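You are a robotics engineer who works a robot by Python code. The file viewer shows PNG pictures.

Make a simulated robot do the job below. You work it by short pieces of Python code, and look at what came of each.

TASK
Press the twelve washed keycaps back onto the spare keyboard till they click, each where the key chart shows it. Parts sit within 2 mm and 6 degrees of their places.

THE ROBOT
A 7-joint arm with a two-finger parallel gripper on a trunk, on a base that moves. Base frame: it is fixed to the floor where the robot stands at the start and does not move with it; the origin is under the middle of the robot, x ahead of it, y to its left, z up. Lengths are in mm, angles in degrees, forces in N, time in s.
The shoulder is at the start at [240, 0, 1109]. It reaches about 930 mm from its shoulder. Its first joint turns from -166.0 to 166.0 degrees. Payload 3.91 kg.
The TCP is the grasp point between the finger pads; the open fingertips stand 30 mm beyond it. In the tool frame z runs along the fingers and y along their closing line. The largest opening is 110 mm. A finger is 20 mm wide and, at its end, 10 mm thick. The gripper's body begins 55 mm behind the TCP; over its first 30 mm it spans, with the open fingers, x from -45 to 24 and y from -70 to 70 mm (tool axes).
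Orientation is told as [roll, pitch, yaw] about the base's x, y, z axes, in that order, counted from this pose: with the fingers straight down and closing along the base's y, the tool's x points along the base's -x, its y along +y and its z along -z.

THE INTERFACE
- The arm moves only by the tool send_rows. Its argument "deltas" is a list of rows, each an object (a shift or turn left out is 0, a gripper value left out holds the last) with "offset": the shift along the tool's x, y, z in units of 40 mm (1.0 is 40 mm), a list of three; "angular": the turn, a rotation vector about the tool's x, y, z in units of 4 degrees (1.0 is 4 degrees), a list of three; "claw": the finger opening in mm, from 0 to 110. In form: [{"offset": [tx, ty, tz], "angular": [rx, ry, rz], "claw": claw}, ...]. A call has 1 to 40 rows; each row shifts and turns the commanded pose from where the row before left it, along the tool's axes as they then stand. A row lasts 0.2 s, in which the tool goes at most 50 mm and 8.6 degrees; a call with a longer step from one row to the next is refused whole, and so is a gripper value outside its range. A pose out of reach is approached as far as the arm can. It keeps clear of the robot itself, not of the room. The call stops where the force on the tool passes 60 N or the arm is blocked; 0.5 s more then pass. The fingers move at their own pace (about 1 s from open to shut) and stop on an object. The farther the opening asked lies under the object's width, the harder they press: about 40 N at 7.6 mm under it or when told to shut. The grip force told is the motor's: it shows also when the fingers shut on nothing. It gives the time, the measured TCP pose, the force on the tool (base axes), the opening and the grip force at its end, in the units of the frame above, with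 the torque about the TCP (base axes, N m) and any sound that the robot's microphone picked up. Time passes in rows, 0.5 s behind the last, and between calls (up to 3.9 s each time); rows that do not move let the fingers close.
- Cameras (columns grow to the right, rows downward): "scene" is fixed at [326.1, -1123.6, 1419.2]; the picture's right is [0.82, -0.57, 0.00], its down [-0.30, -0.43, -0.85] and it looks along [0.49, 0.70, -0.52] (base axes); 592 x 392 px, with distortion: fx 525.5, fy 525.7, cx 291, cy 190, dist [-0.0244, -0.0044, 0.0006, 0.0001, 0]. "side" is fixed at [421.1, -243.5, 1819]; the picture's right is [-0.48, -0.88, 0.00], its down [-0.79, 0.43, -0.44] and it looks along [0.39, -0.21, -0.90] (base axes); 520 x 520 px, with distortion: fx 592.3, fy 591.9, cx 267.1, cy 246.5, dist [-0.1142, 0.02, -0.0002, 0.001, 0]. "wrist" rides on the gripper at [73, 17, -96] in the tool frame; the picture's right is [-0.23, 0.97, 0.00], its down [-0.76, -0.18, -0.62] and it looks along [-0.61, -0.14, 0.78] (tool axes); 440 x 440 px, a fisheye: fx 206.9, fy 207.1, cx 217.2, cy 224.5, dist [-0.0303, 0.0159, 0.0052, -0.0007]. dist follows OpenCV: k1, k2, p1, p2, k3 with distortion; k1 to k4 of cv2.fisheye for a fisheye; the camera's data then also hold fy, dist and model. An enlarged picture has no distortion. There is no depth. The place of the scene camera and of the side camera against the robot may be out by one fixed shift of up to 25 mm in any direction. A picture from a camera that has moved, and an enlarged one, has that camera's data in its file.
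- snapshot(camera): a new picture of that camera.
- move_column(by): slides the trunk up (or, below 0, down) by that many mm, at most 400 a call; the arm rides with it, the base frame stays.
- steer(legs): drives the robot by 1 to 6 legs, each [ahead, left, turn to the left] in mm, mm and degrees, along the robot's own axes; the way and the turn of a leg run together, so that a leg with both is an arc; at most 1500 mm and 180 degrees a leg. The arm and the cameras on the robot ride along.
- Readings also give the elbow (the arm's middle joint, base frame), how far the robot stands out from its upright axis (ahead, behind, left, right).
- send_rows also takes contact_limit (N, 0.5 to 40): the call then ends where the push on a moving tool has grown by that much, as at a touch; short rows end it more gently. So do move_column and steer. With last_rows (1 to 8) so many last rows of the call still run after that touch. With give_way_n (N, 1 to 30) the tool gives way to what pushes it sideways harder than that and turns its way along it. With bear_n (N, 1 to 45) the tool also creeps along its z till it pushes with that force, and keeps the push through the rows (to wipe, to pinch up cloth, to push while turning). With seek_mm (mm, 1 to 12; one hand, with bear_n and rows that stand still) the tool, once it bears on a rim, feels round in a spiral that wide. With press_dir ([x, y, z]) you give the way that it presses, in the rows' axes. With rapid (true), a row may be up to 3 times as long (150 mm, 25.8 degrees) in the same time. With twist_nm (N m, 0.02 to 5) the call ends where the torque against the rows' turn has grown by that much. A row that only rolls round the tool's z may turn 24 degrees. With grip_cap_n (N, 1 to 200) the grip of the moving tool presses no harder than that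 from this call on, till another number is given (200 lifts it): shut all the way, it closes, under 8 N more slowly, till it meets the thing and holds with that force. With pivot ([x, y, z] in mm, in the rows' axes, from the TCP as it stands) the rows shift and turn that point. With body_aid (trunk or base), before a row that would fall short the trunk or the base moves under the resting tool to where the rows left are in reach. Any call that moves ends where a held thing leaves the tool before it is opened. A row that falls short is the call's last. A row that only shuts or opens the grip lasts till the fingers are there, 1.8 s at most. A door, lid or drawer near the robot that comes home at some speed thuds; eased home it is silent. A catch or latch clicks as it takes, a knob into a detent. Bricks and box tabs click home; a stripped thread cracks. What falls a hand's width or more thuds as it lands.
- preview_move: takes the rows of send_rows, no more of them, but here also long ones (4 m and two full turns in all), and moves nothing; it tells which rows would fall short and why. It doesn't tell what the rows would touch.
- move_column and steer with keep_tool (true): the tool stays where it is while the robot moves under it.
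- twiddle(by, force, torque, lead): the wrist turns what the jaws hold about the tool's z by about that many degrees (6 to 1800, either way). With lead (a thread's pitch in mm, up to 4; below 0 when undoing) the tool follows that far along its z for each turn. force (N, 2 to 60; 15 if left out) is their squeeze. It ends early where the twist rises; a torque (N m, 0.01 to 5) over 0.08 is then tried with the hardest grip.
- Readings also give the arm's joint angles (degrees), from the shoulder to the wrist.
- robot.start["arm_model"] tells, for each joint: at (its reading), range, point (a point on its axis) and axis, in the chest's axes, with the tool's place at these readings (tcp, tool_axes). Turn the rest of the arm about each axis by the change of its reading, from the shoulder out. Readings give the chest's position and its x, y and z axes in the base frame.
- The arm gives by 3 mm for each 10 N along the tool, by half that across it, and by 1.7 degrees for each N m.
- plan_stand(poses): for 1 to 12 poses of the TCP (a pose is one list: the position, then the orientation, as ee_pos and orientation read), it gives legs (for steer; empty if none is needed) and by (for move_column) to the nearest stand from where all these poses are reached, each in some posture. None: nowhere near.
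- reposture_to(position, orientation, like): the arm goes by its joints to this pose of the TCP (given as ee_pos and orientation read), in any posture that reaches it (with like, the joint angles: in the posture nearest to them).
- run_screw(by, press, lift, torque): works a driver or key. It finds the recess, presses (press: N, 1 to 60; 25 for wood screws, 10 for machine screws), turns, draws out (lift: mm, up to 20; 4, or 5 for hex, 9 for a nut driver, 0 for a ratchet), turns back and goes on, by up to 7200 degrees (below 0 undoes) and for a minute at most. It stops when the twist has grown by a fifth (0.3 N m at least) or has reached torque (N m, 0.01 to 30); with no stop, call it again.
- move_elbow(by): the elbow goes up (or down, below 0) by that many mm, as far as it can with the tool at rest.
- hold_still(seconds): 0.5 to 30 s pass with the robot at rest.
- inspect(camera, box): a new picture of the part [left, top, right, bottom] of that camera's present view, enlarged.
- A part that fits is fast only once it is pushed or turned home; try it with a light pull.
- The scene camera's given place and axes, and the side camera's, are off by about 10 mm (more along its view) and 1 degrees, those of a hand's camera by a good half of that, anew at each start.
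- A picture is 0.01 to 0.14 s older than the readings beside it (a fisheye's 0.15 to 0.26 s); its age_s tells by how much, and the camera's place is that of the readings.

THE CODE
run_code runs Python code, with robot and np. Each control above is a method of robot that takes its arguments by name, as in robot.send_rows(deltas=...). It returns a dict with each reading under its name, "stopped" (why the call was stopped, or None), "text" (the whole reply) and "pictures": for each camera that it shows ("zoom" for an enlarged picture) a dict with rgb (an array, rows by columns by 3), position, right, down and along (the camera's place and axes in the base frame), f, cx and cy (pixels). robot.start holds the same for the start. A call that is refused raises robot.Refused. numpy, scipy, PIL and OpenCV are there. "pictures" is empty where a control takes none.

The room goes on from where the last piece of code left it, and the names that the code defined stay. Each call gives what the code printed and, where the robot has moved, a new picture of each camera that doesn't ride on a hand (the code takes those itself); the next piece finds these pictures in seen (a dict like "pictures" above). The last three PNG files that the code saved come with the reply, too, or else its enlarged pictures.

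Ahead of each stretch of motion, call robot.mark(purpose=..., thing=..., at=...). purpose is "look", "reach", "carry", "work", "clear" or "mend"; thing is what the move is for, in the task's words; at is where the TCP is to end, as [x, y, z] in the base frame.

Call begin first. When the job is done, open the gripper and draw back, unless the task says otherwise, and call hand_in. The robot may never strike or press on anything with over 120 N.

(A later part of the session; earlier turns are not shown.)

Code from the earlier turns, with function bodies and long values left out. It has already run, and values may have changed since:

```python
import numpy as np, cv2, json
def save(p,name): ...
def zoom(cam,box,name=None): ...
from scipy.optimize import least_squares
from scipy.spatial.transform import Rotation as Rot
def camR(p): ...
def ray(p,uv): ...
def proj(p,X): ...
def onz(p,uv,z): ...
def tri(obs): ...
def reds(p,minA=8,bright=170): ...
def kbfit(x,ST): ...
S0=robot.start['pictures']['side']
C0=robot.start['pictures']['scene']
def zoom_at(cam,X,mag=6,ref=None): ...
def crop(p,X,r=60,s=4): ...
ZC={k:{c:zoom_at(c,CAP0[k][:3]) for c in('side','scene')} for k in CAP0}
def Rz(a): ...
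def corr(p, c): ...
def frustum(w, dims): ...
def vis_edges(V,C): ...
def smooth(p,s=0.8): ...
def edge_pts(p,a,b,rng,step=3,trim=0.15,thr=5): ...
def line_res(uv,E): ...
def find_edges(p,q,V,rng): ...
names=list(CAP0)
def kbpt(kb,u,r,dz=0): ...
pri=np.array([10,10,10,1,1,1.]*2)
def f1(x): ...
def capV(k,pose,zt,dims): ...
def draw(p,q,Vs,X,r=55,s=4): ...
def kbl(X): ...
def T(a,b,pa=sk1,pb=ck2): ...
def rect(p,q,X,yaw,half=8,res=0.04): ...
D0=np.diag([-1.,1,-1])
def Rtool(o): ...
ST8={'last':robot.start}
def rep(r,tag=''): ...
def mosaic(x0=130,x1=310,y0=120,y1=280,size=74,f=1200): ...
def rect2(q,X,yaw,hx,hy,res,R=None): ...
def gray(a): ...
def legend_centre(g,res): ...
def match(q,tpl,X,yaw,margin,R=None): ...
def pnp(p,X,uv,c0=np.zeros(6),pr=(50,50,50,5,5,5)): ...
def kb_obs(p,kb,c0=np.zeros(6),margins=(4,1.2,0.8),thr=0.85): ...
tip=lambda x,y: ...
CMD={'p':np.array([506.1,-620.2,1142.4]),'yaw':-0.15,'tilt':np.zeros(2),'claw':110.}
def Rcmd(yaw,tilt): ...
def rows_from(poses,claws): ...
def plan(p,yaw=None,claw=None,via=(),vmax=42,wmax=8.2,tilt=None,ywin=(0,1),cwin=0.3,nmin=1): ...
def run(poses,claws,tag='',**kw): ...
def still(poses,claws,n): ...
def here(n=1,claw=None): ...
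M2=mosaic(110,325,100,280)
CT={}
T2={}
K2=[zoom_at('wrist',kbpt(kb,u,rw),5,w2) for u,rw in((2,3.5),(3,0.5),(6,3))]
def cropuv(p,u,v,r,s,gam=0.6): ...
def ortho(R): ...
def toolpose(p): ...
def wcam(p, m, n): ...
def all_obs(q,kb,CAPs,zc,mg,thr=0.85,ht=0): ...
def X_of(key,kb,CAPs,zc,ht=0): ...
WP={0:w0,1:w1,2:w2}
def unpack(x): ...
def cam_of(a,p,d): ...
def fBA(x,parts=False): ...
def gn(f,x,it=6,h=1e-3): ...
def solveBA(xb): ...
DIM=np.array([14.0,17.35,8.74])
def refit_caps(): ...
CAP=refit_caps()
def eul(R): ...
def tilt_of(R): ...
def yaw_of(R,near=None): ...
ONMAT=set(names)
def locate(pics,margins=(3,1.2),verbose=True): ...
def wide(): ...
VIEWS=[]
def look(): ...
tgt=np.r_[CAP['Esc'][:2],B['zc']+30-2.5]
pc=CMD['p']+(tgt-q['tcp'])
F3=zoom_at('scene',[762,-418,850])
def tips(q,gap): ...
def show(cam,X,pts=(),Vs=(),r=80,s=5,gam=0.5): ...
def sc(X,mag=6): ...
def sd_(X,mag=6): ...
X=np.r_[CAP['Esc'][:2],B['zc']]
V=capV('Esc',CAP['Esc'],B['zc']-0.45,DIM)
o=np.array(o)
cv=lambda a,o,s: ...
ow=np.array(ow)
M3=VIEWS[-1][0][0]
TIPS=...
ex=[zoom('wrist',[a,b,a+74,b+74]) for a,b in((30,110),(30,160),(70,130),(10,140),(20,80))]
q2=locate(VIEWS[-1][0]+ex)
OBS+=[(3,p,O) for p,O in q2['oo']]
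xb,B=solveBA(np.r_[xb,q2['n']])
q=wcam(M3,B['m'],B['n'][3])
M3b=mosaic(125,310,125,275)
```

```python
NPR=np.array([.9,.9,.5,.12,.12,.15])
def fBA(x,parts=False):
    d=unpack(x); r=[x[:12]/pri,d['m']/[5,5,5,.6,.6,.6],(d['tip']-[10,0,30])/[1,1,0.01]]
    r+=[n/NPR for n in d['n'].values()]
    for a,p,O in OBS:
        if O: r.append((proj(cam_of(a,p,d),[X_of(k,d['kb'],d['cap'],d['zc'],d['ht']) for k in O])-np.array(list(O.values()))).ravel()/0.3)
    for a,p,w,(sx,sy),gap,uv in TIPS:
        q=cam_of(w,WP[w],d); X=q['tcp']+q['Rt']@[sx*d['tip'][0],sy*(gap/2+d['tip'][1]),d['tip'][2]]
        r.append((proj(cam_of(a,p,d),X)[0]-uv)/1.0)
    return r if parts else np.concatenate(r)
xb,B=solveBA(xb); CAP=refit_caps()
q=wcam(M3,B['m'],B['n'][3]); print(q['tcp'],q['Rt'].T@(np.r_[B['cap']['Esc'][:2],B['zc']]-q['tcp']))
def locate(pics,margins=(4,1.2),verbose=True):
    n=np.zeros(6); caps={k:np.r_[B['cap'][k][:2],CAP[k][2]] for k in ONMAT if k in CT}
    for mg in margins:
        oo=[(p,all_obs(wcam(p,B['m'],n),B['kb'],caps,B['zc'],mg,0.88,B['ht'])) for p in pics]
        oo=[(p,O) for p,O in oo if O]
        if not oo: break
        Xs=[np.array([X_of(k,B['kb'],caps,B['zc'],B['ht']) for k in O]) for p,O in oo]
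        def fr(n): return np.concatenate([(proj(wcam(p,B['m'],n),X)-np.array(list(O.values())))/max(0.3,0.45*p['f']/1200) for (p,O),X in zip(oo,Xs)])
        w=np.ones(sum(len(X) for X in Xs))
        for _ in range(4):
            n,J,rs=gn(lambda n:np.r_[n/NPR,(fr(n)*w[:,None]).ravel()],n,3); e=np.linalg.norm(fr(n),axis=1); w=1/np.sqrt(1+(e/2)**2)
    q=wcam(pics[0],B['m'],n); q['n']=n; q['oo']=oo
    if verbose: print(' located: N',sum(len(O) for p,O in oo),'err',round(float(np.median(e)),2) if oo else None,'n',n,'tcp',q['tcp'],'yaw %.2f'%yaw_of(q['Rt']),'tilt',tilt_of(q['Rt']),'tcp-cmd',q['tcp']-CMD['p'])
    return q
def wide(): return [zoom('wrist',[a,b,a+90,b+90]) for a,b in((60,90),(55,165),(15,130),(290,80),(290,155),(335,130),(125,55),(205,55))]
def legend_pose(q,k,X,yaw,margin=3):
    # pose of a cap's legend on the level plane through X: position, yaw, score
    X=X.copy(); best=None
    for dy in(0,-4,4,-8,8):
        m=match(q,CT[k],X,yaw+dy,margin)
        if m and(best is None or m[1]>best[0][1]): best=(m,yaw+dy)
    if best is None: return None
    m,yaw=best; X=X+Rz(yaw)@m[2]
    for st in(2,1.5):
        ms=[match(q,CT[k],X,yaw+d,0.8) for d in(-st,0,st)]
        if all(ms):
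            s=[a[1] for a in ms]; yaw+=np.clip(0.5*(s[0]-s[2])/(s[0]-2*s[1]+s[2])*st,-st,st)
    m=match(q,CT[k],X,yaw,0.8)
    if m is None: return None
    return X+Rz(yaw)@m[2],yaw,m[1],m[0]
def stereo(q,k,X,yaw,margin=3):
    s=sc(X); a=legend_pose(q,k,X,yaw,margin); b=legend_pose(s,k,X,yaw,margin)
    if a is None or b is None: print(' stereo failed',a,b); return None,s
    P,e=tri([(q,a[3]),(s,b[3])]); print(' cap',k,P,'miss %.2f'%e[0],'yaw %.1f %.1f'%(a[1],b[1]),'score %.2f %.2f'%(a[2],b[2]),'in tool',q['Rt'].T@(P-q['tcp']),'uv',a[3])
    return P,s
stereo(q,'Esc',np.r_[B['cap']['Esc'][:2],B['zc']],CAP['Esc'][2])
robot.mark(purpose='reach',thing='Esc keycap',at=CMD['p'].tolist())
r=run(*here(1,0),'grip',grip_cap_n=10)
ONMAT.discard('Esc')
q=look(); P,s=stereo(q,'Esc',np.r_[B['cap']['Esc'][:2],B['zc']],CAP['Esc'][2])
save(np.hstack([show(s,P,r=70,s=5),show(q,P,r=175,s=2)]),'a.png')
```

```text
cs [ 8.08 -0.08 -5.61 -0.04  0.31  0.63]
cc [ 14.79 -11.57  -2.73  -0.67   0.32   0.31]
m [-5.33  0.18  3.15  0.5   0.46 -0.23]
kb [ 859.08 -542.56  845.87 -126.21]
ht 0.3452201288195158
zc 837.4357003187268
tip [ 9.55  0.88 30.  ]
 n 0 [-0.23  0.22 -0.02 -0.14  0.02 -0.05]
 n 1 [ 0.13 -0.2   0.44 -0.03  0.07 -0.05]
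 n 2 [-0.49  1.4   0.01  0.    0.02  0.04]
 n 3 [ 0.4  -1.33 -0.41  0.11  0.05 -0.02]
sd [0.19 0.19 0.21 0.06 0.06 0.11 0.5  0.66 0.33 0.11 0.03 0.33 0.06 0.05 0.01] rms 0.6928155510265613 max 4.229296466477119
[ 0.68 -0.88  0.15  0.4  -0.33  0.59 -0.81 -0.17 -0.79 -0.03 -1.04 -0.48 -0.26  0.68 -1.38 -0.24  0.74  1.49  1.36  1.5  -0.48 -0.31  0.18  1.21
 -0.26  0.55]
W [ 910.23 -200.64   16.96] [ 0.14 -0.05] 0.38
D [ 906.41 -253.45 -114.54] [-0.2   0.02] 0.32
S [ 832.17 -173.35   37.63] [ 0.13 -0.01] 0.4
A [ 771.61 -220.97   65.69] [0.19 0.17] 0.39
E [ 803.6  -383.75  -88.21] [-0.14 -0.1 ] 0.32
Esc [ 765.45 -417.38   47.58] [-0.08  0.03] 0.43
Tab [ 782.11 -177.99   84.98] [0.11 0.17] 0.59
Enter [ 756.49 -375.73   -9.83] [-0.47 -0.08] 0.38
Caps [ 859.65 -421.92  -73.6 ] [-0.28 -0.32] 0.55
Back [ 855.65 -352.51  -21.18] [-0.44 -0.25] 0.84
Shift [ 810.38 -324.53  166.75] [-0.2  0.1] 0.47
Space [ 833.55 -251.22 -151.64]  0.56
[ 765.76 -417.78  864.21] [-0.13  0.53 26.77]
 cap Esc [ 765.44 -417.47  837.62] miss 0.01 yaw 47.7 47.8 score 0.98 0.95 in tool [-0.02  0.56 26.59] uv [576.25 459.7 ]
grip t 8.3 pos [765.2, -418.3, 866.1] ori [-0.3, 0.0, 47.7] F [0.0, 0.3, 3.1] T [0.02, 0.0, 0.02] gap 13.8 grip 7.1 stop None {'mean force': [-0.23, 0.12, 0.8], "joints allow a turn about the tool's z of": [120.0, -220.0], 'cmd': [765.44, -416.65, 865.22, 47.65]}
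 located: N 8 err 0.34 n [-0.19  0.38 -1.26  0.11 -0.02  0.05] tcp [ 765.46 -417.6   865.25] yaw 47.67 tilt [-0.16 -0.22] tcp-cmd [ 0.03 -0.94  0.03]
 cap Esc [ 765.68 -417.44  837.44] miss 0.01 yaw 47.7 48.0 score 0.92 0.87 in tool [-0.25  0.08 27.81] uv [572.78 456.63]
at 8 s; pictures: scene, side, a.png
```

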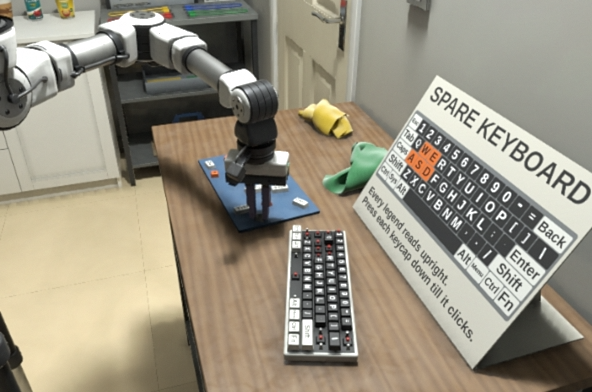

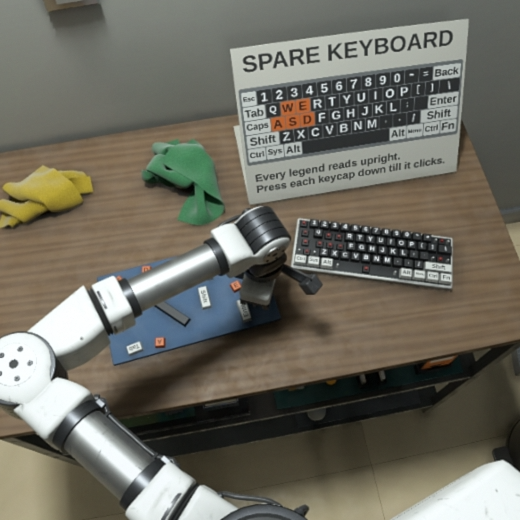

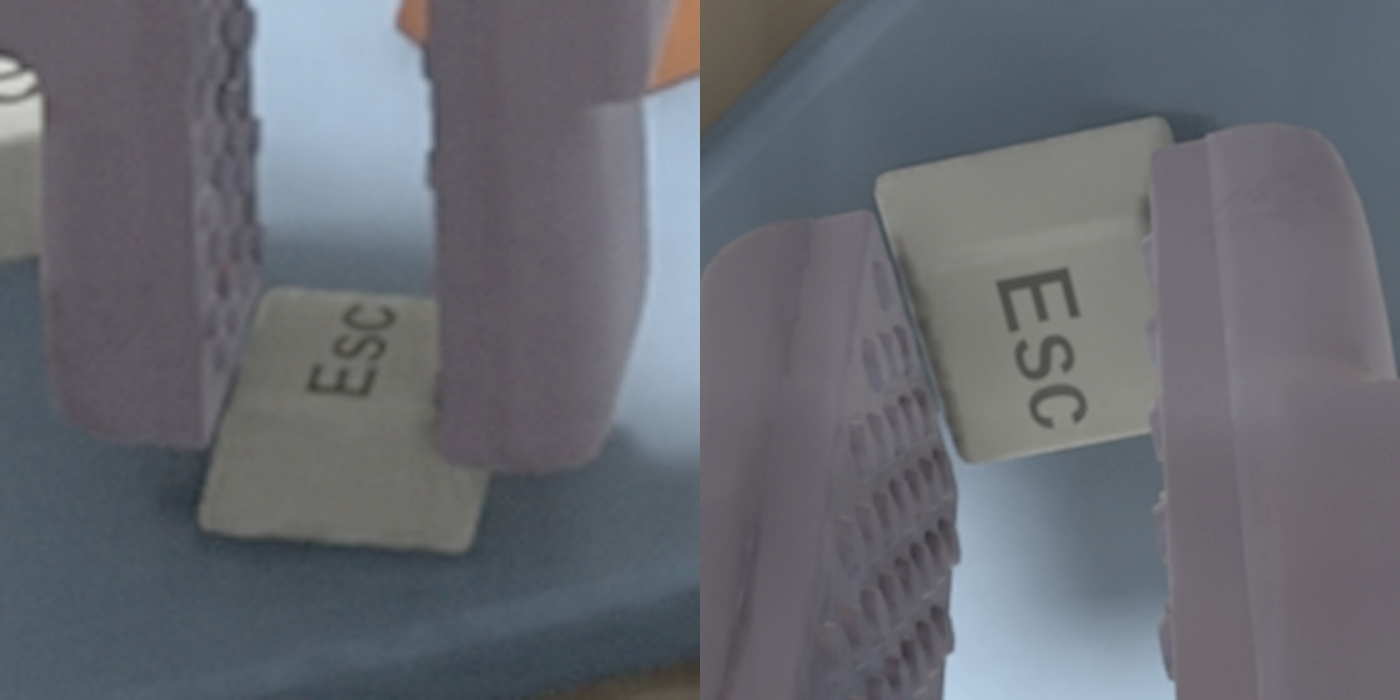

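```python
robot.mark(purpose='carry',thing='Esc keycap',at=(CMD['p']+[0,0,4]).tolist())
r=run(*plan(CMD['p']+[0,0,4],nmin=2),'lift')
q=look(); P,s=stereo(q,'Esc',q['tcp']+q['Rt']@[0,0,27.8],yaw_of(q['Rt']))
save(np.hstack([show(s,q['tcp']-[0,0,30],r=70,s=5),show(q,q['tcp']-[0,0,30],r=175,s=2)]),'a.png')
```

```text
lift t 9.2 pos [766.9, -418.6, 867.8] ori [-0.2, 0.0, 47.7] F [0.1, 0.1, 1.1] T [0.01, 0.01, -0.03] gap 9.7 grip 0.1 stop stopped in row 2: the held thing left the tool; the commanded pose is now the measured one {"joints allow a turn about the tool's z of": [120.0, -220.0], 'stopped in row 2': 'the held thing left the tool; the commanded pose is now the measured one', 'cmd': [765.44, -416.65, 869.22, 47.65]}
 located: N 8 err 0.35 n [ 0.55  0.13 -0.66  0.02 -0.07 -0.01] tcp [ 765.19 -417.68  868.22] yaw 47.67 tilt [-0.14 -0.17] tcp-cmd [-0.25 -1.03 -1.  ]
 cap Esc [ 763.41 -418.8   841.12] miss 0.74 yaw 48.0 55.2 score 0.75 0.42 in tool [ 2.02  0.66 27.1 ] uv [568.49 446.45]
at 9 s; pictures: scene, side, a.png
```

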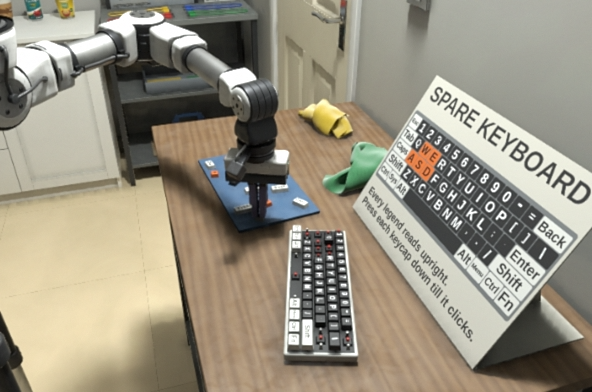

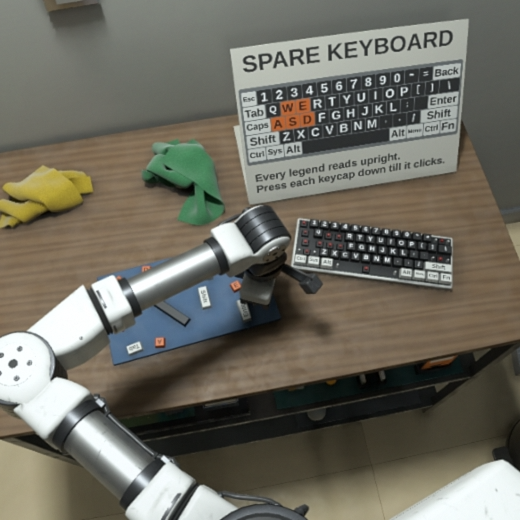

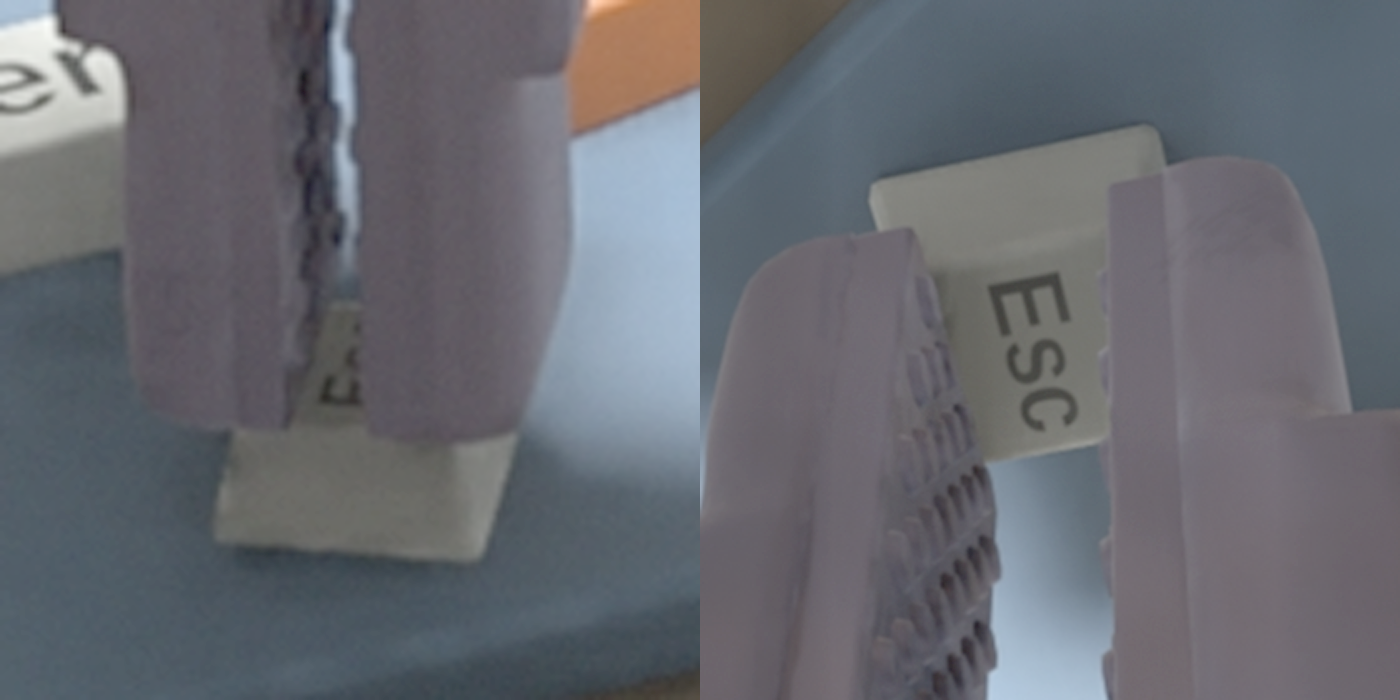

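```python
print(r['text'])
ONMAT.add('Esc')
q2=wcam(M2,B['m'],B['n'][2])
Rp=q2['Rt']@np.array([[1,0,0],[0,0,-1],[0,1,0]]).T
a=rect2(q2,q2['tcp']+q2['Rt']@[0,-16.0,21],0,12,12,0.04,Rp); a=np.clip(a*2.5,0,255).astype(np.uint8)
for z in range(10,33,2): cv2.putText(a,str(z),(0,int((z-9)/0.04)+4),0,0.4,(0,255,0)); cv2.line(a,(20,int((z-9)/0.04)),(50,int((z-9)/0.04)),(0,255,0))
ONMAT.discard('Esc')
q=look(); s=sc(q['tcp']-[0,0,30])
save(a,'a.png')
save(np.hstack([show(s,q['tcp']-[0,0,30],r=70,s=5),show(q,q['tcp']-[0,0,30],r=175,s=2)]),'b.png')
rr=robot.snapshot(camera='wrist'); print(rr['text'])
```

```text
time_s: 9.2
ee_pos: [766.9, -418.6, 867.8]
orientation: [-0.2, 0.0, 47.7]
wrist_force: [0.1, 0.1, 1.1]
torque: [0.01, 0.01, -0.03]
finger_gap: 9.7
grip_force: 0.1
joint angles: [-31.9, 90.8, 96.1, 119.2, 92.4, 84.1, 44.9]
elbow: [715.6, -60.3, 1110.7]
joints allow a turn about the tool's z of: [120.0, -220.0]
trunk travel left (down, up): [-624.0, 59.0]
robot x, y, heading: [146.2, -222.2, -0.4]
stands out: [674.0, 340.0, 340.0, 340.0]
chest position: [289.5, -219.8, 1108.5]
chest axes: [[1.0, -0.0031, 0.0], [0.0031, 1.0, 0.0], [0.0, 0.0, 1.0]]
stopped in row 2: the held thing left the tool; the commanded pose is now the measured one
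 located: N 8 err 0.35 n [ 0.55  0.13 -0.66  0.02 -0.07 -0.01] tcp [ 765.19 -417.68  868.22] yaw 47.67 tilt [-0.14 -0.17] tcp-cmd [-0.25 -1.03 -1.  ]
taken
at 9 s; pictures: a.png, b.png
```

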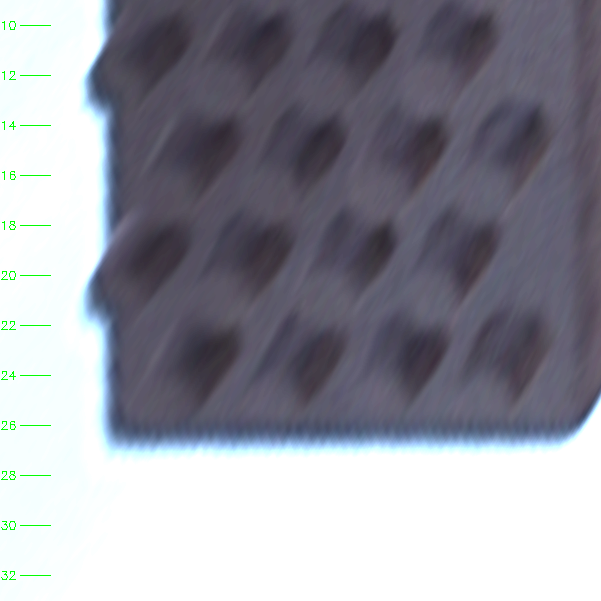

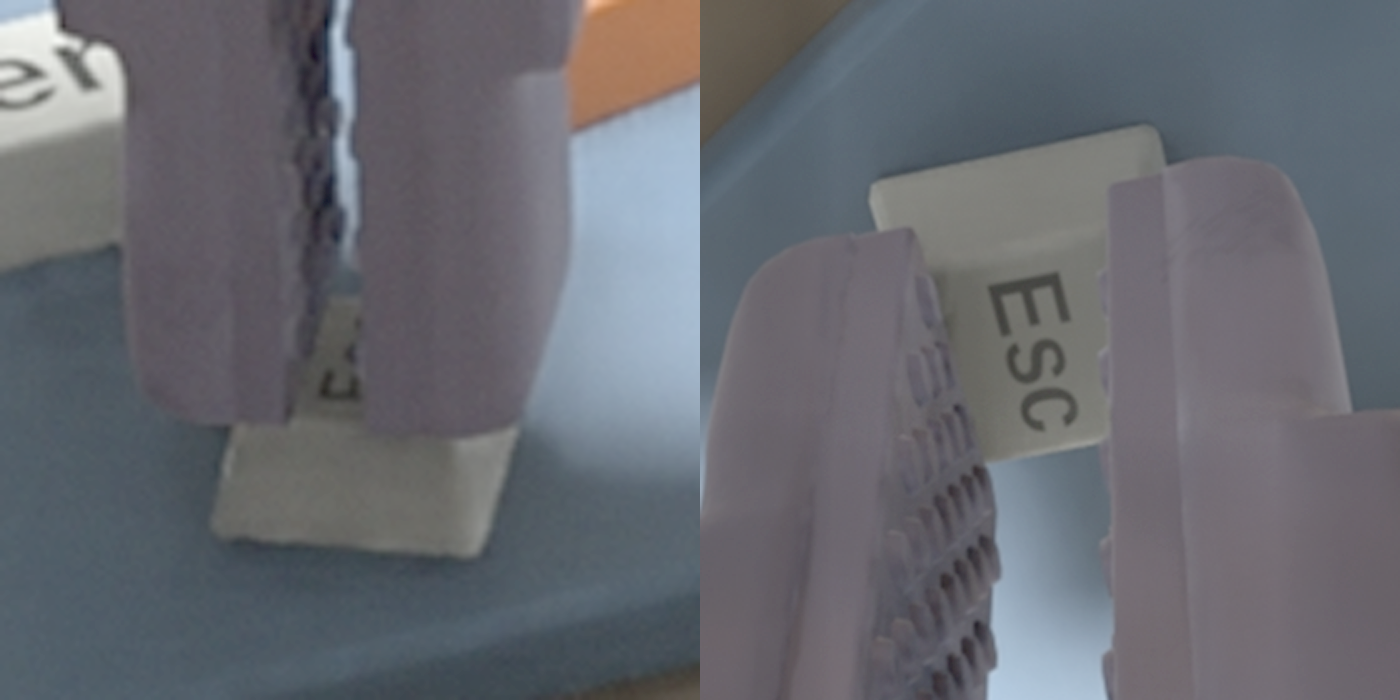

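```python
CMD['p']=np.array([765.3,-417.6,867.7]); CMD['claw']=0
robot.mark(purpose='mend',thing='Esc keycap',at=[765.4,-417.5,863.0])
a=here(2,23); b=plan(np.array([765.45,-417.45,863.2]),nmin=3)
r=run(*still(a[0]+b[0],a[1]+b[1],3),'regrip down')
ONMAT.add('Esc')
q=look(); P,s=stereo(q,'Esc',np.r_[B['cap']['Esc'][:2],B['zc']],CAP['Esc'][2])
Xc=q['tcp']-[0,0,30]
save(np.hstack([show(s,Xc,tips(q,23),r=70,s=5),show(q,Xc,tips(q,23),r=175,s=2)]),'a.png')
```

```text
regrip down t 11.5 pos [765.4, -418.8, 864.1] ori [-0.2, 0.0, 47.7] F [-0.6, -0.2, -0.3] T [-0.02, 0.01, -0.01] gap 22.9 grip 0.1 stop None {'mean force': [-0.07, -0.38, 0.12], "joints allow a turn about the tool's z of": [120.0, -220.0], 'cmd': [765.45, -417.45, 863.2, 47.65]}
 located: N 9 err 0.3 n [-0.87 -0.53 -0.37  0.05  0.01 -0.1 ] tcp [ 765.4  -417.58  863.08] yaw 47.66 tilt [-0.18 -0.19] tcp-cmd [-0.05 -0.13 -0.12]
 cap Esc [ 765.89 -418.    837.66] miss 0.01 yaw 47.8 47.8 score 0.87 0.94 in tool [-0.03 -0.53 25.42] uv [566.81 466.84]
at 12 s; pictures: scene, side, a.png
```

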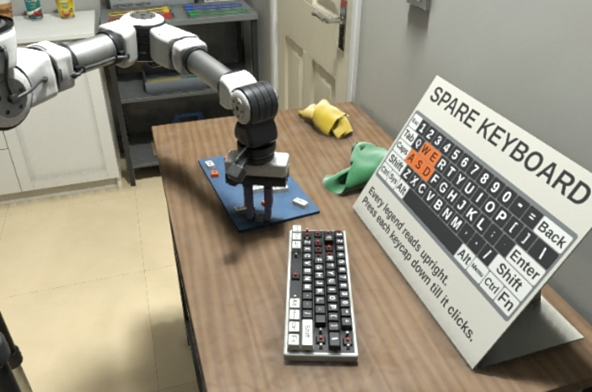

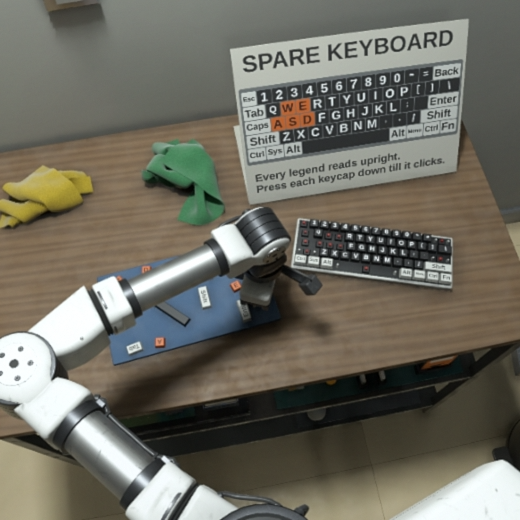

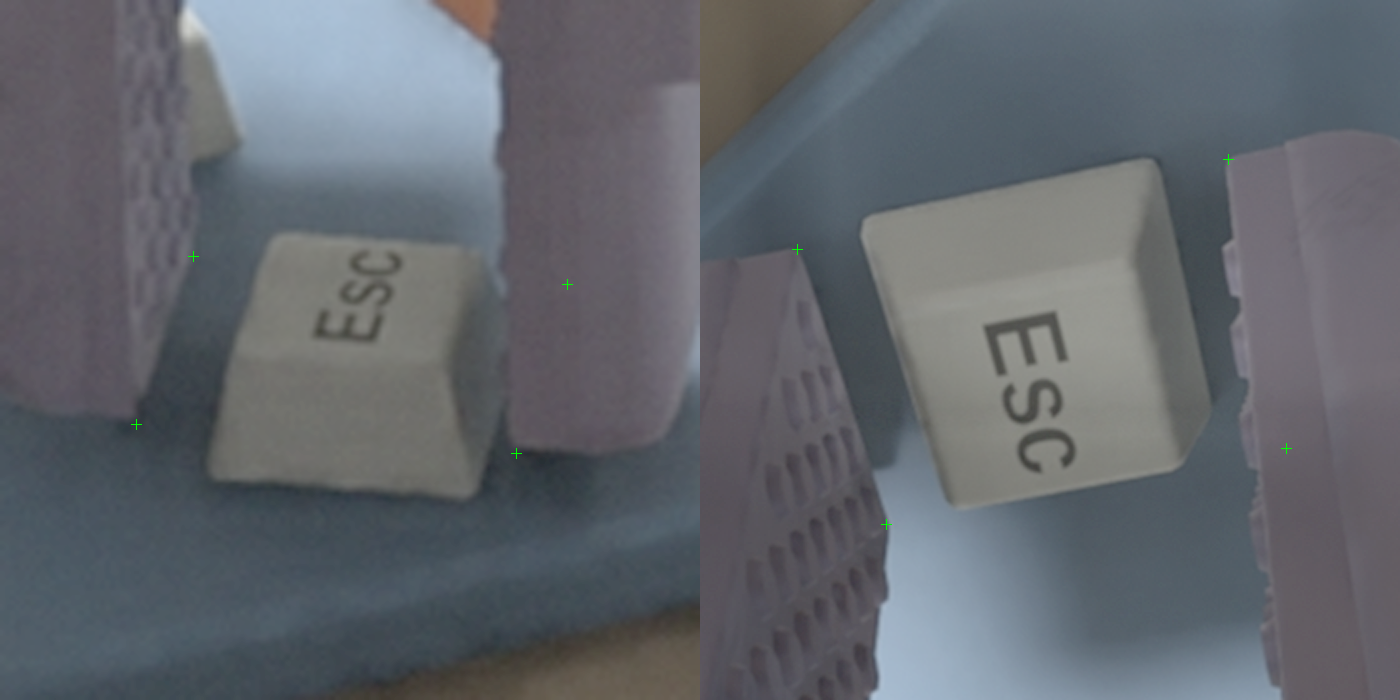

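```python
_,o=crop(s,Xc,70,5); o=np.array(o); _,ow=crop(q,Xc,175,2); ow=np.array(ow)
F4=dict(s); F4.update({k:C0[k] for k in('position','right','down','along')})
M4=VIEWS[-1][0][0]; WP[4]=M4
TIPS=[t for t in TIPS if t[0]!='scene']
TIPS+=[('scene',F4,4,(1,1),23,cv((136,418),o,5)),('scene',F4,4,(1,-1),23,cv((512,447),o,5))]*3+[(4,M4,4,(1,-1),23,cv((798-700,250),ow,2)),(4,M4,4,(1,1),23,cv((1228-700,158),ow,2)),(4,M4,4,(-1,-1),23,cv((887-700,524),ow,2))]
OBS+=[(4,p,{k:v for k,v in O.items() if k!=('c','Esc')}) for p,O in q['oo']]
xb,B=solveBA(np.r_[xb,q['n']])
import io,contextlib
with contextlib.redirect_stdout(io.StringIO()): CAP=refit_caps()
ONMAT.discard('Esc')
q=locate(VIEWS[-1][0]); P,s=stereo(q,'Esc',P,CAP['Esc'][2])
robot.mark(purpose='mend',thing='Esc keycap',at=CMD['p'].tolist())
r=run(*still(*here(1,0),2),'grip',grip_cap_n=5)
q=look(); P,s=stereo(q,'Esc',P,CAP['Esc'][2])
Xc=q['tcp']-[0,0,30]
save(np.hstack([show(s,Xc,tips(q,r['finger_gap']),r=70,s=5),show(q,Xc,tips(q,r['finger_gap']),r=175,s=2)]),'a.png')
```

```text
cs [ 8.93  0.23 -6.04 -0.04  0.31  0.58]
cc [ 14.93 -11.18  -3.21  -0.66   0.33   0.25]
m [-5.68  0.19  3.82  0.5   0.44 -0.13]
kb [ 859.63 -542.59  845.4  -126.26]
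ht 0.3467997751977896
zc 836.9919554797374
tip [ 9.48  0.81 30.  ]
 n 0 [-0.09  0.6   0.03 -0.13  0.03  0.02]
 n 1 [-0.16  0.37  0.26 -0.07  0.01  0.01]
 n 2 [-0.17  1.28  0.19 -0.02  0.02  0.1 ]
 n 3 [ 0.75 -1.48 -0.26  0.09  0.06  0.03]
 n 4 [-0.52 -0.67 -0.2   0.04  0.03 -0.05]
sd [0.19 0.18 0.26 0.06 0.06 0.11 0.46 0.57 0.34 0.11 0.03 0.34 0.05 0.05 0.01] rms 0.670179830460105 max 4.175546763524191
[ 0.62 -0.65  0.27  0.22 -0.23  0.25 -0.39 -0.17  0.1   0.97  0.01  0.29 -0.32  0.17  0.08 -0.   -0.32  0.17  0.08 -0.   -0.32  0.17  0.08 -0.
 -0.63 -0.56  0.09  0.41 -0.03 -0.46]
 located: N 9 err 0.27 n [-0.53 -0.67 -0.2   0.03  0.02 -0.05] tcp [ 765.74 -417.73  863.25] yaw 47.71 tilt [-0.2  -0.19] tcp-cmd [ 0.29 -0.28  0.05]
 cap Esc [ 766.56 -417.95  837.22] miss 0.01 yaw 47.7 47.7 score 0.87 0.94 in tool [-0.4  -0.63 26.04] uv [566.83 466.87]
grip t 13.1 pos [765.3, -417.5, 864.6] ori [-0.2, 0.0, 47.7] F [-0.2, 0.6, 2.5] T [0.0, 0.0, 0.02] gap 14.3 grip 5.2 stop None {'mean force': [-0.26, 0.21, 1.37], "joints allow a turn about the tool's z of": [120.0, -220.0], 'cmd': [765.45, -417.45, 863.2, 47.65]}
 located: N 8 err 0.31 n [ 1.17  0.13 -0.18 -0.02 -0.06  0.07] tcp [ 765.59 -417.73  864.55] yaw 47.72 tilt [-0.19 -0.19] tcp-cmd [ 0.14 -0.28  1.35]
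 cap Esc [ 766.15 -417.31  837.08] miss 0.00 yaw 47.7 47.9 score 0.93 0.89 in tool [-0.69 -0.01 27.47] uv [573.01 461.47]
at 13 s; pictures: scene, side, a.png
```

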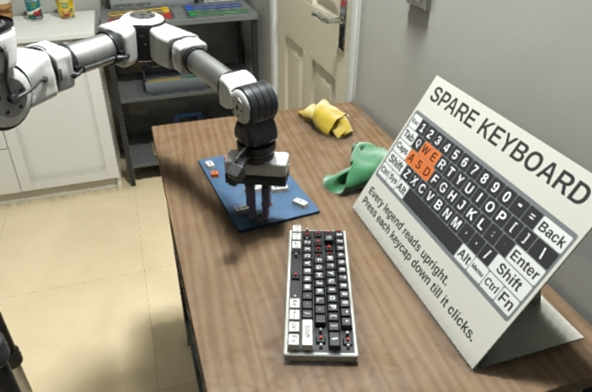

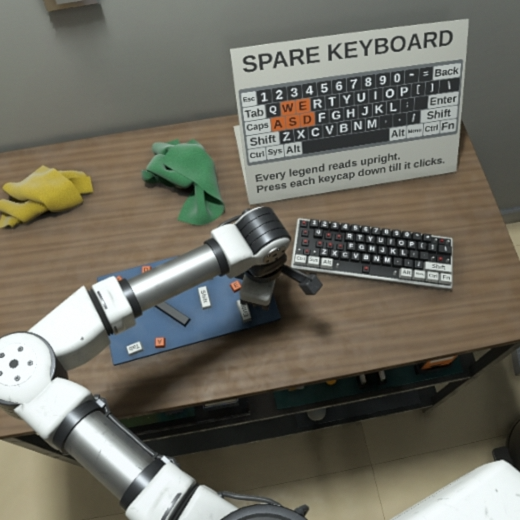

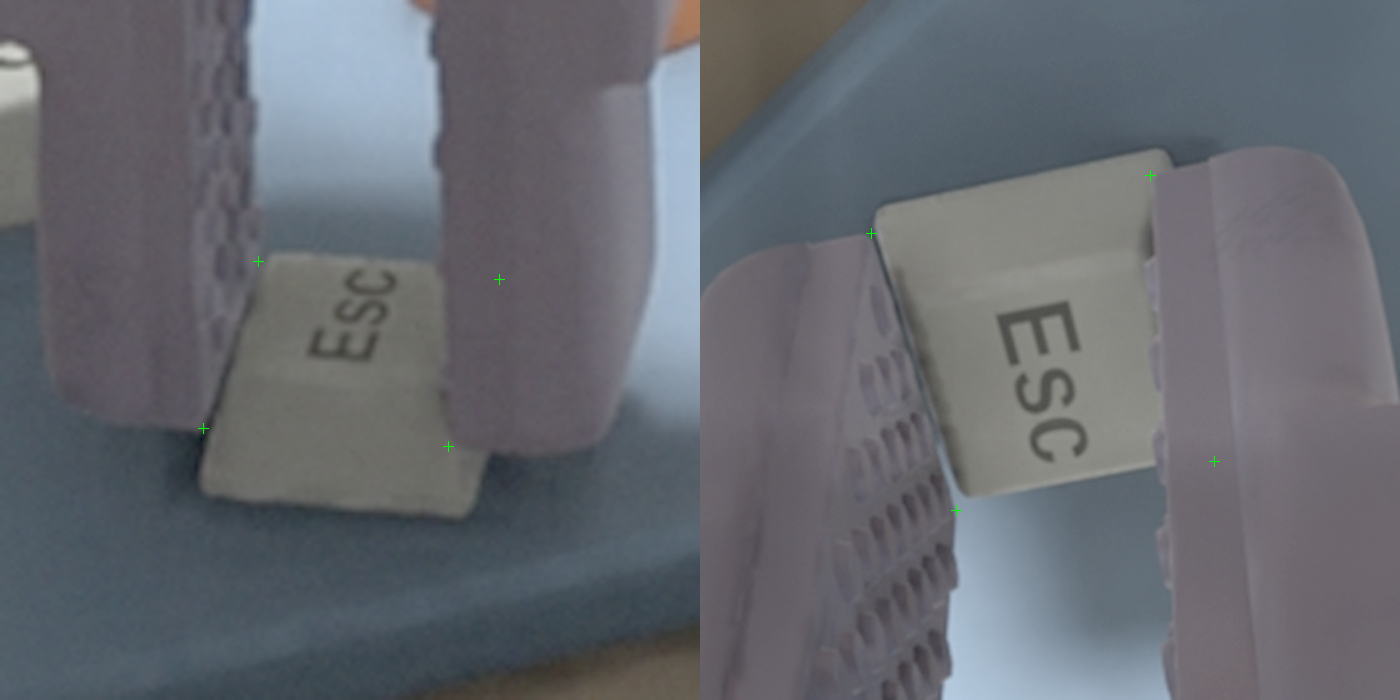

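```python
r=rep(robot.hold_still(seconds=1.0),'hold')
q=look(); P,s=stereo(q,'Esc',P,CAP['Esc'][2])
Xc=q['tcp']-[0,0,30]
save(np.hstack([show(s,Xc,tips(q,r['finger_gap']),r=70,s=5),show(q,Xc,tips(q,r['finger_gap']),r=175,s=2)]),'a.png')
```

```text
hold t 14.1 pos [765.3, -417.5, 864.6] ori [-0.2, 0.0, 47.7] F [0.8, -0.2, 3.3] T [0.05, -0.02, 0.01] gap 14.3 grip 5.0 stop None {'mean force': [-0.17, 0.19, 2.35]}
 located: N 8 err 0.31 n [ 1.19  0.12 -0.18 -0.02 -0.06  0.07] tcp [ 765.61 -417.74  864.54] yaw 47.72 tilt [-0.19 -0.19] tcp-cmd [ 0.16 -0.29  1.34]
 cap Esc [ 766.16 -417.33  837.08] miss 0.00 yaw 47.7 47.9 score 0.93 0.89 in tool [-0.69 -0.   27.46] uv [573.   461.46]
at 14 s; pictures: scene, side, a.png
```

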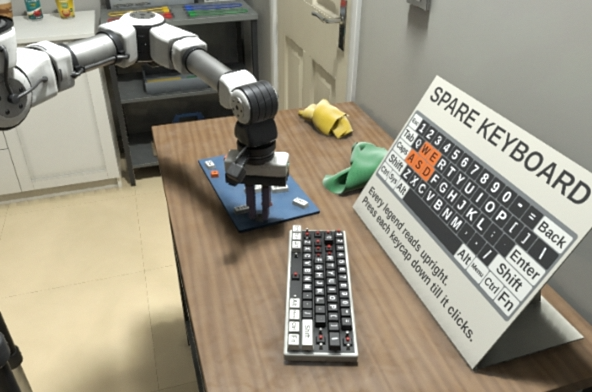

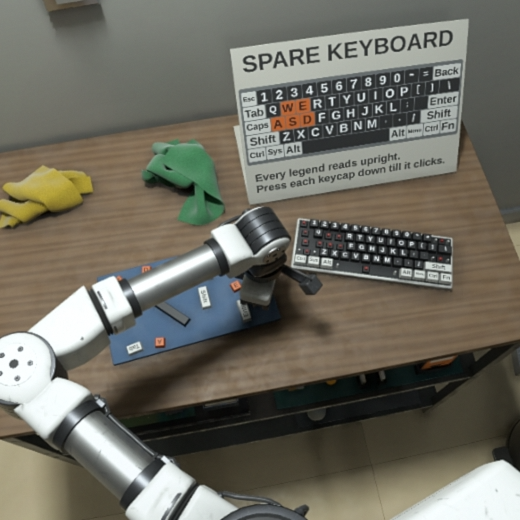

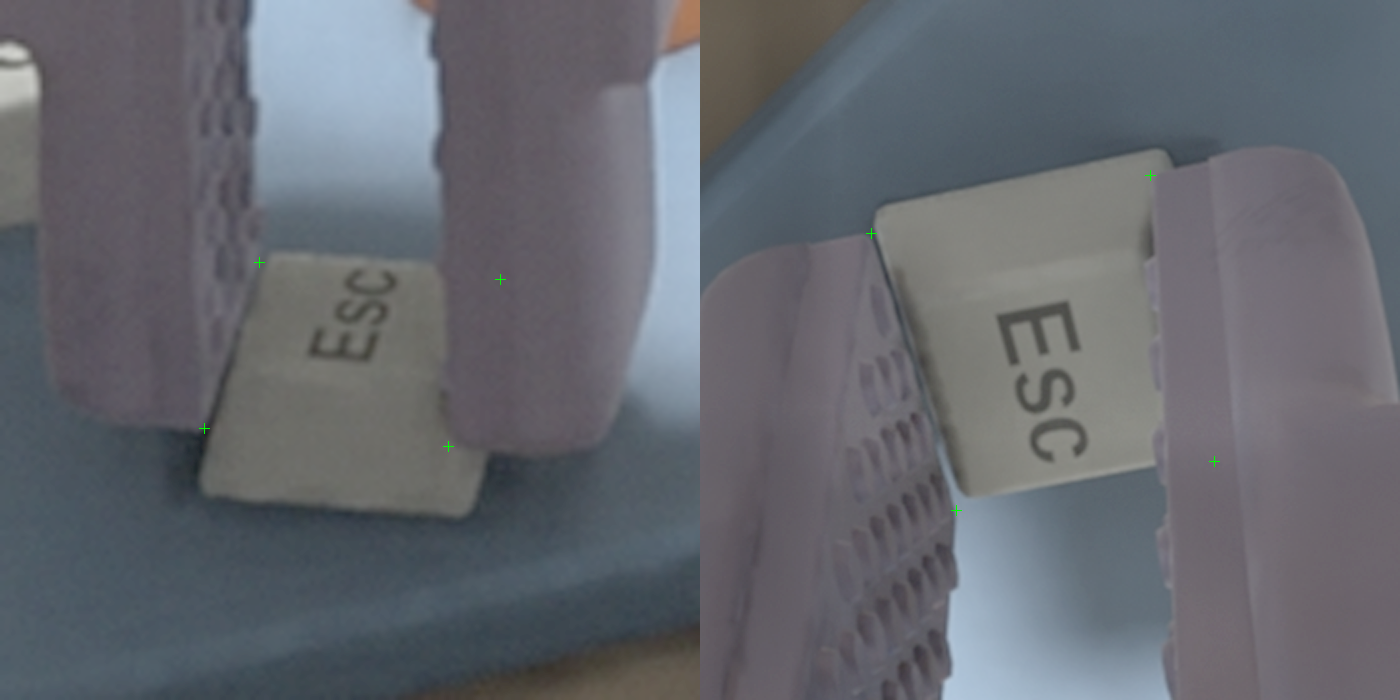

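```python
robot.mark(purpose='carry',thing='Esc keycap',at=(CMD['p']+[0,0,2]).tolist())
r=run(*still(*plan(CMD['p']+[0,0,1.8],nmin=2),2),'lift')
q=look(); P,s=stereo(q,'Esc',P,CAP['Esc'][2])
Xc=q['tcp']-[0,0,30]
save(np.hstack([show(s,Xc,tips(q,r['finger_gap']),r=70,s=5),show(q,Xc,tips(q,r['finger_gap']),r=175,s=2)]),'a.png')
```

```text
lift t 16.2 pos [764.5, -417.9, 867.7] ori [-0.2, 0.0, 47.7] F [0.5, -1.0, -0.6] T [-0.03, 0.0, -0.02] gap 0.0 grip 31.3 stop stopped in row 4: the held thing left the tool; the commanded pose is now the measured one {'mean force': [0.07, 0.29, 3.48], "joints allow a turn about the tool's z of": [120.0, -220.0], 'stopped in row 4': 'the held thing left the tool; the commanded pose is now the measured one', 'cmd': [765.45, -417.45, 865.0, 47.65]}
 located: N 8 err 0.3 n [-0.27  0.34 -0.59  0.04 -0.02 -0.  ] tcp [ 764.71 -417.52  867.16] yaw 47.72 tilt [-0.11 -0.16] tcp-cmd [-0.74 -0.07  2.16]
 cap Esc [ 765.07 -419.61  839.21] miss 1.46 yaw 38.8 56.9 score 0.47 0.35 in tool [ 1.33 -1.58 27.96] uv [546.63 456.23]
at 16 s; pictures: scene, side, a.png
```

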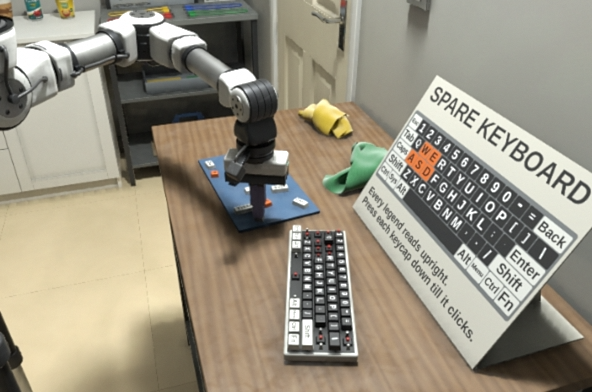

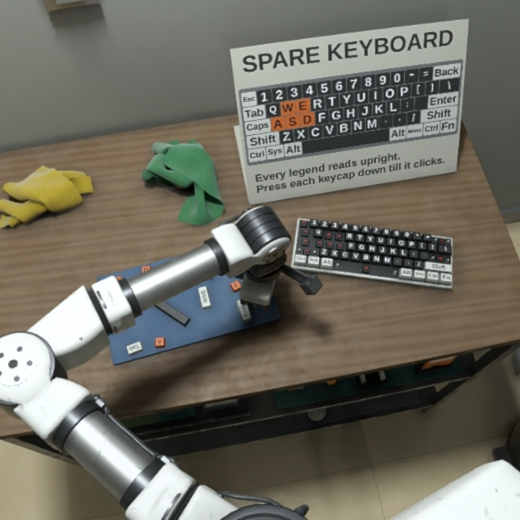

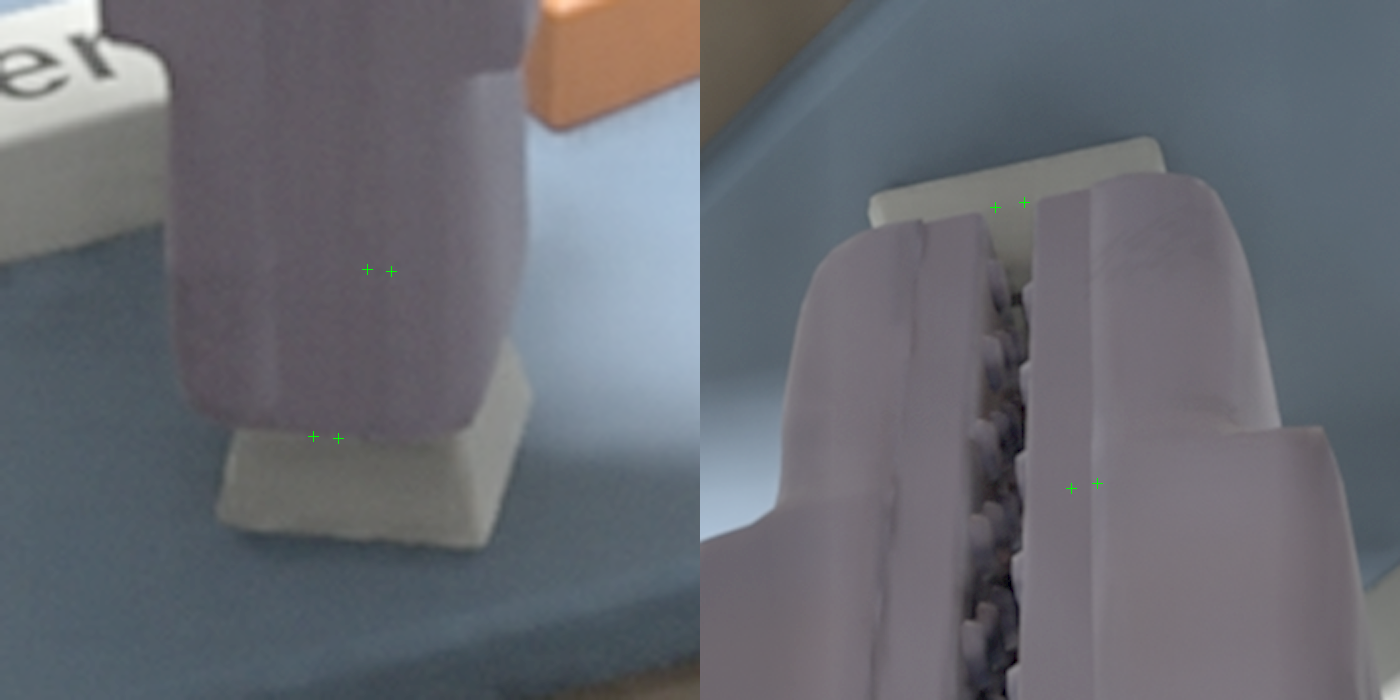

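```python
CMD['p']=np.array([764.7,-417.5,867.3])
robot.mark(purpose='mend',thing='Esc keycap',at=[766.1,-417.4,858.9])
a=here(3,24); b=plan(np.array([766.1,-417.4,858.9]),nmin=3)
r=run(*still(a[0]+b[0],a[1]+b[1],2),'regrip down')
def chk(k,P,gap=None):
    q=look(); P2,s=stereo(q,k,P,yaw_of(q['Rt'])+ROT.get(k,0))
    Xc=q['tcp']-[0,0,30]; g=ST8['last']['finger_gap']
    save(np.hstack([show(s,Xc,tips(q,g),r=70,s=5),show(q,Xc,tips(q,g),r=175,s=2)]),'a.png'); return q,P2,s
ROT={}
q,P,s=chk('Esc',np.array([766.1,-417.4,837.05]))
```

```text
regrip down t 18.3 pos [764.5, -417.5, 858.7] ori [-0.2, 0.0, 47.7] F [0.5, 0.4, 0.6] T [-0.05, -0.02, -0.01] gap 24.0 grip 0.1 stop None {'mean force': [0.01, 0.0, 0.01], "joints allow a turn about the tool's z of": [120.0, -220.0], 'cmd': [766.1, -417.4, 858.9, 47.65]}
 located: N 8 err 0.4 n [ 1.22 -0.48 -0.95 -0.04 -0.06  0.09] tcp [ 765.85 -417.76  858.45] yaw 47.72 tilt [-0.14 -0.12] tcp-cmd [-0.25 -0.36 -0.45]
 cap Esc [ 766.25 -417.52  837.07] miss 0.00 yaw 47.4 47.3 score 0.94 0.95 in tool [-0.45 -0.07 21.37] uv [571.4  488.04]
at 18 s; pictures: scene, side, a.png
```

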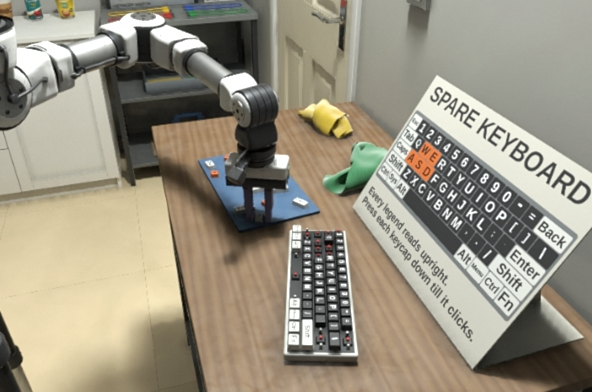

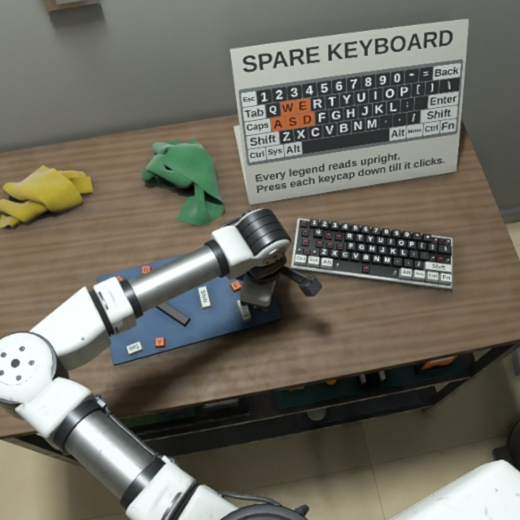

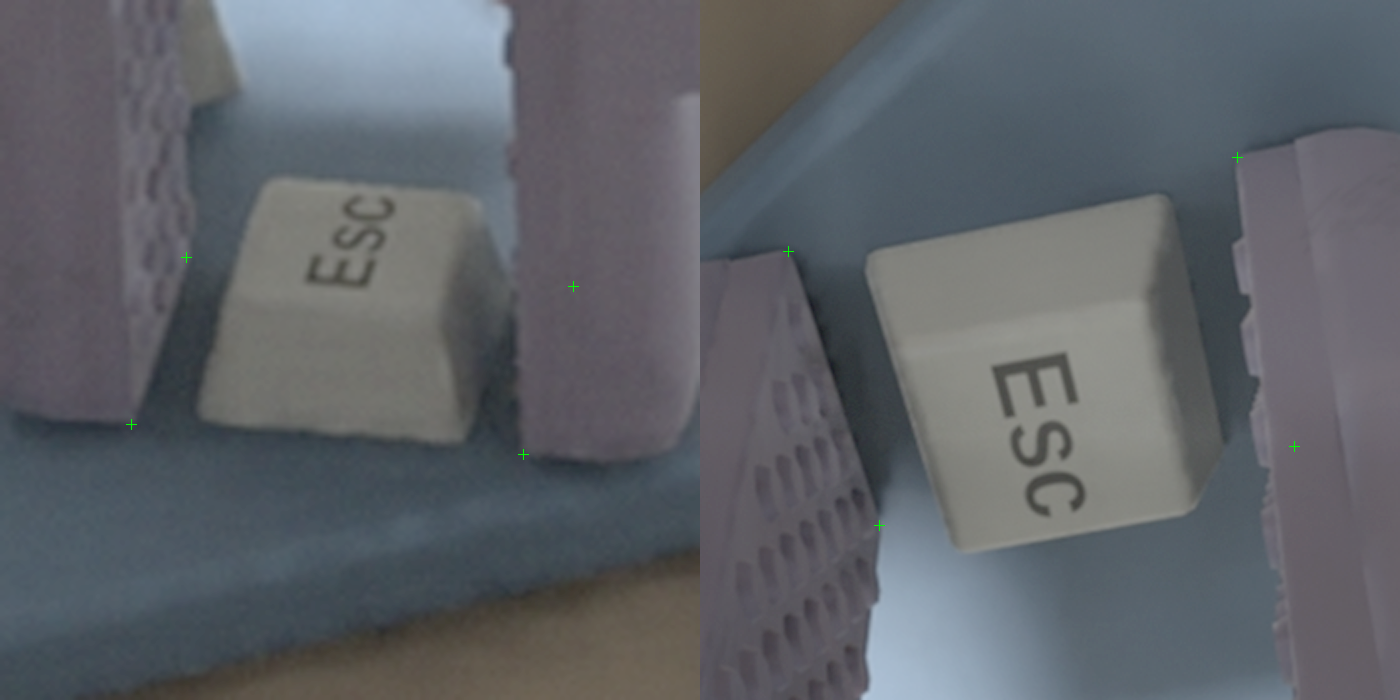

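```python
r=run(*still(*here(1,0),1),'grip',grip_cap_n=2)
q,P,s=chk('Esc',P)
```

```text
grip t 19.5 pos [764.5, -417.5, 859.1] ori [-0.2, 0.0, 47.7] F [-0.3, 0.2, 0.9] T [0.02, -0.02, 0.05] gap 17.7 grip 2.5 stop None {'mean force': [-0.15, 0.24, 0.7], "joints allow a turn about the tool's z of": [120.0, -220.0], 'cmd': [766.1, -417.4, 858.9, 47.65]}
 located: N 7 err 0.47 n [ 1.07 -0.47 -0.61  0.   -0.08  0.11] tcp [ 765.73 -417.78  859.19] yaw 47.72 tilt [-0.11 -0.16] tcp-cmd [-0.37 -0.38  0.29]
 cap Esc [ 766.33 -417.34  836.98] miss 0.02 yaw 47.8 47.7 score 0.94 0.92 in tool [-0.72 -0.07 22.21] uv [572.07 486.  ]
at 20 s; pictures: scene, side, a.png
```

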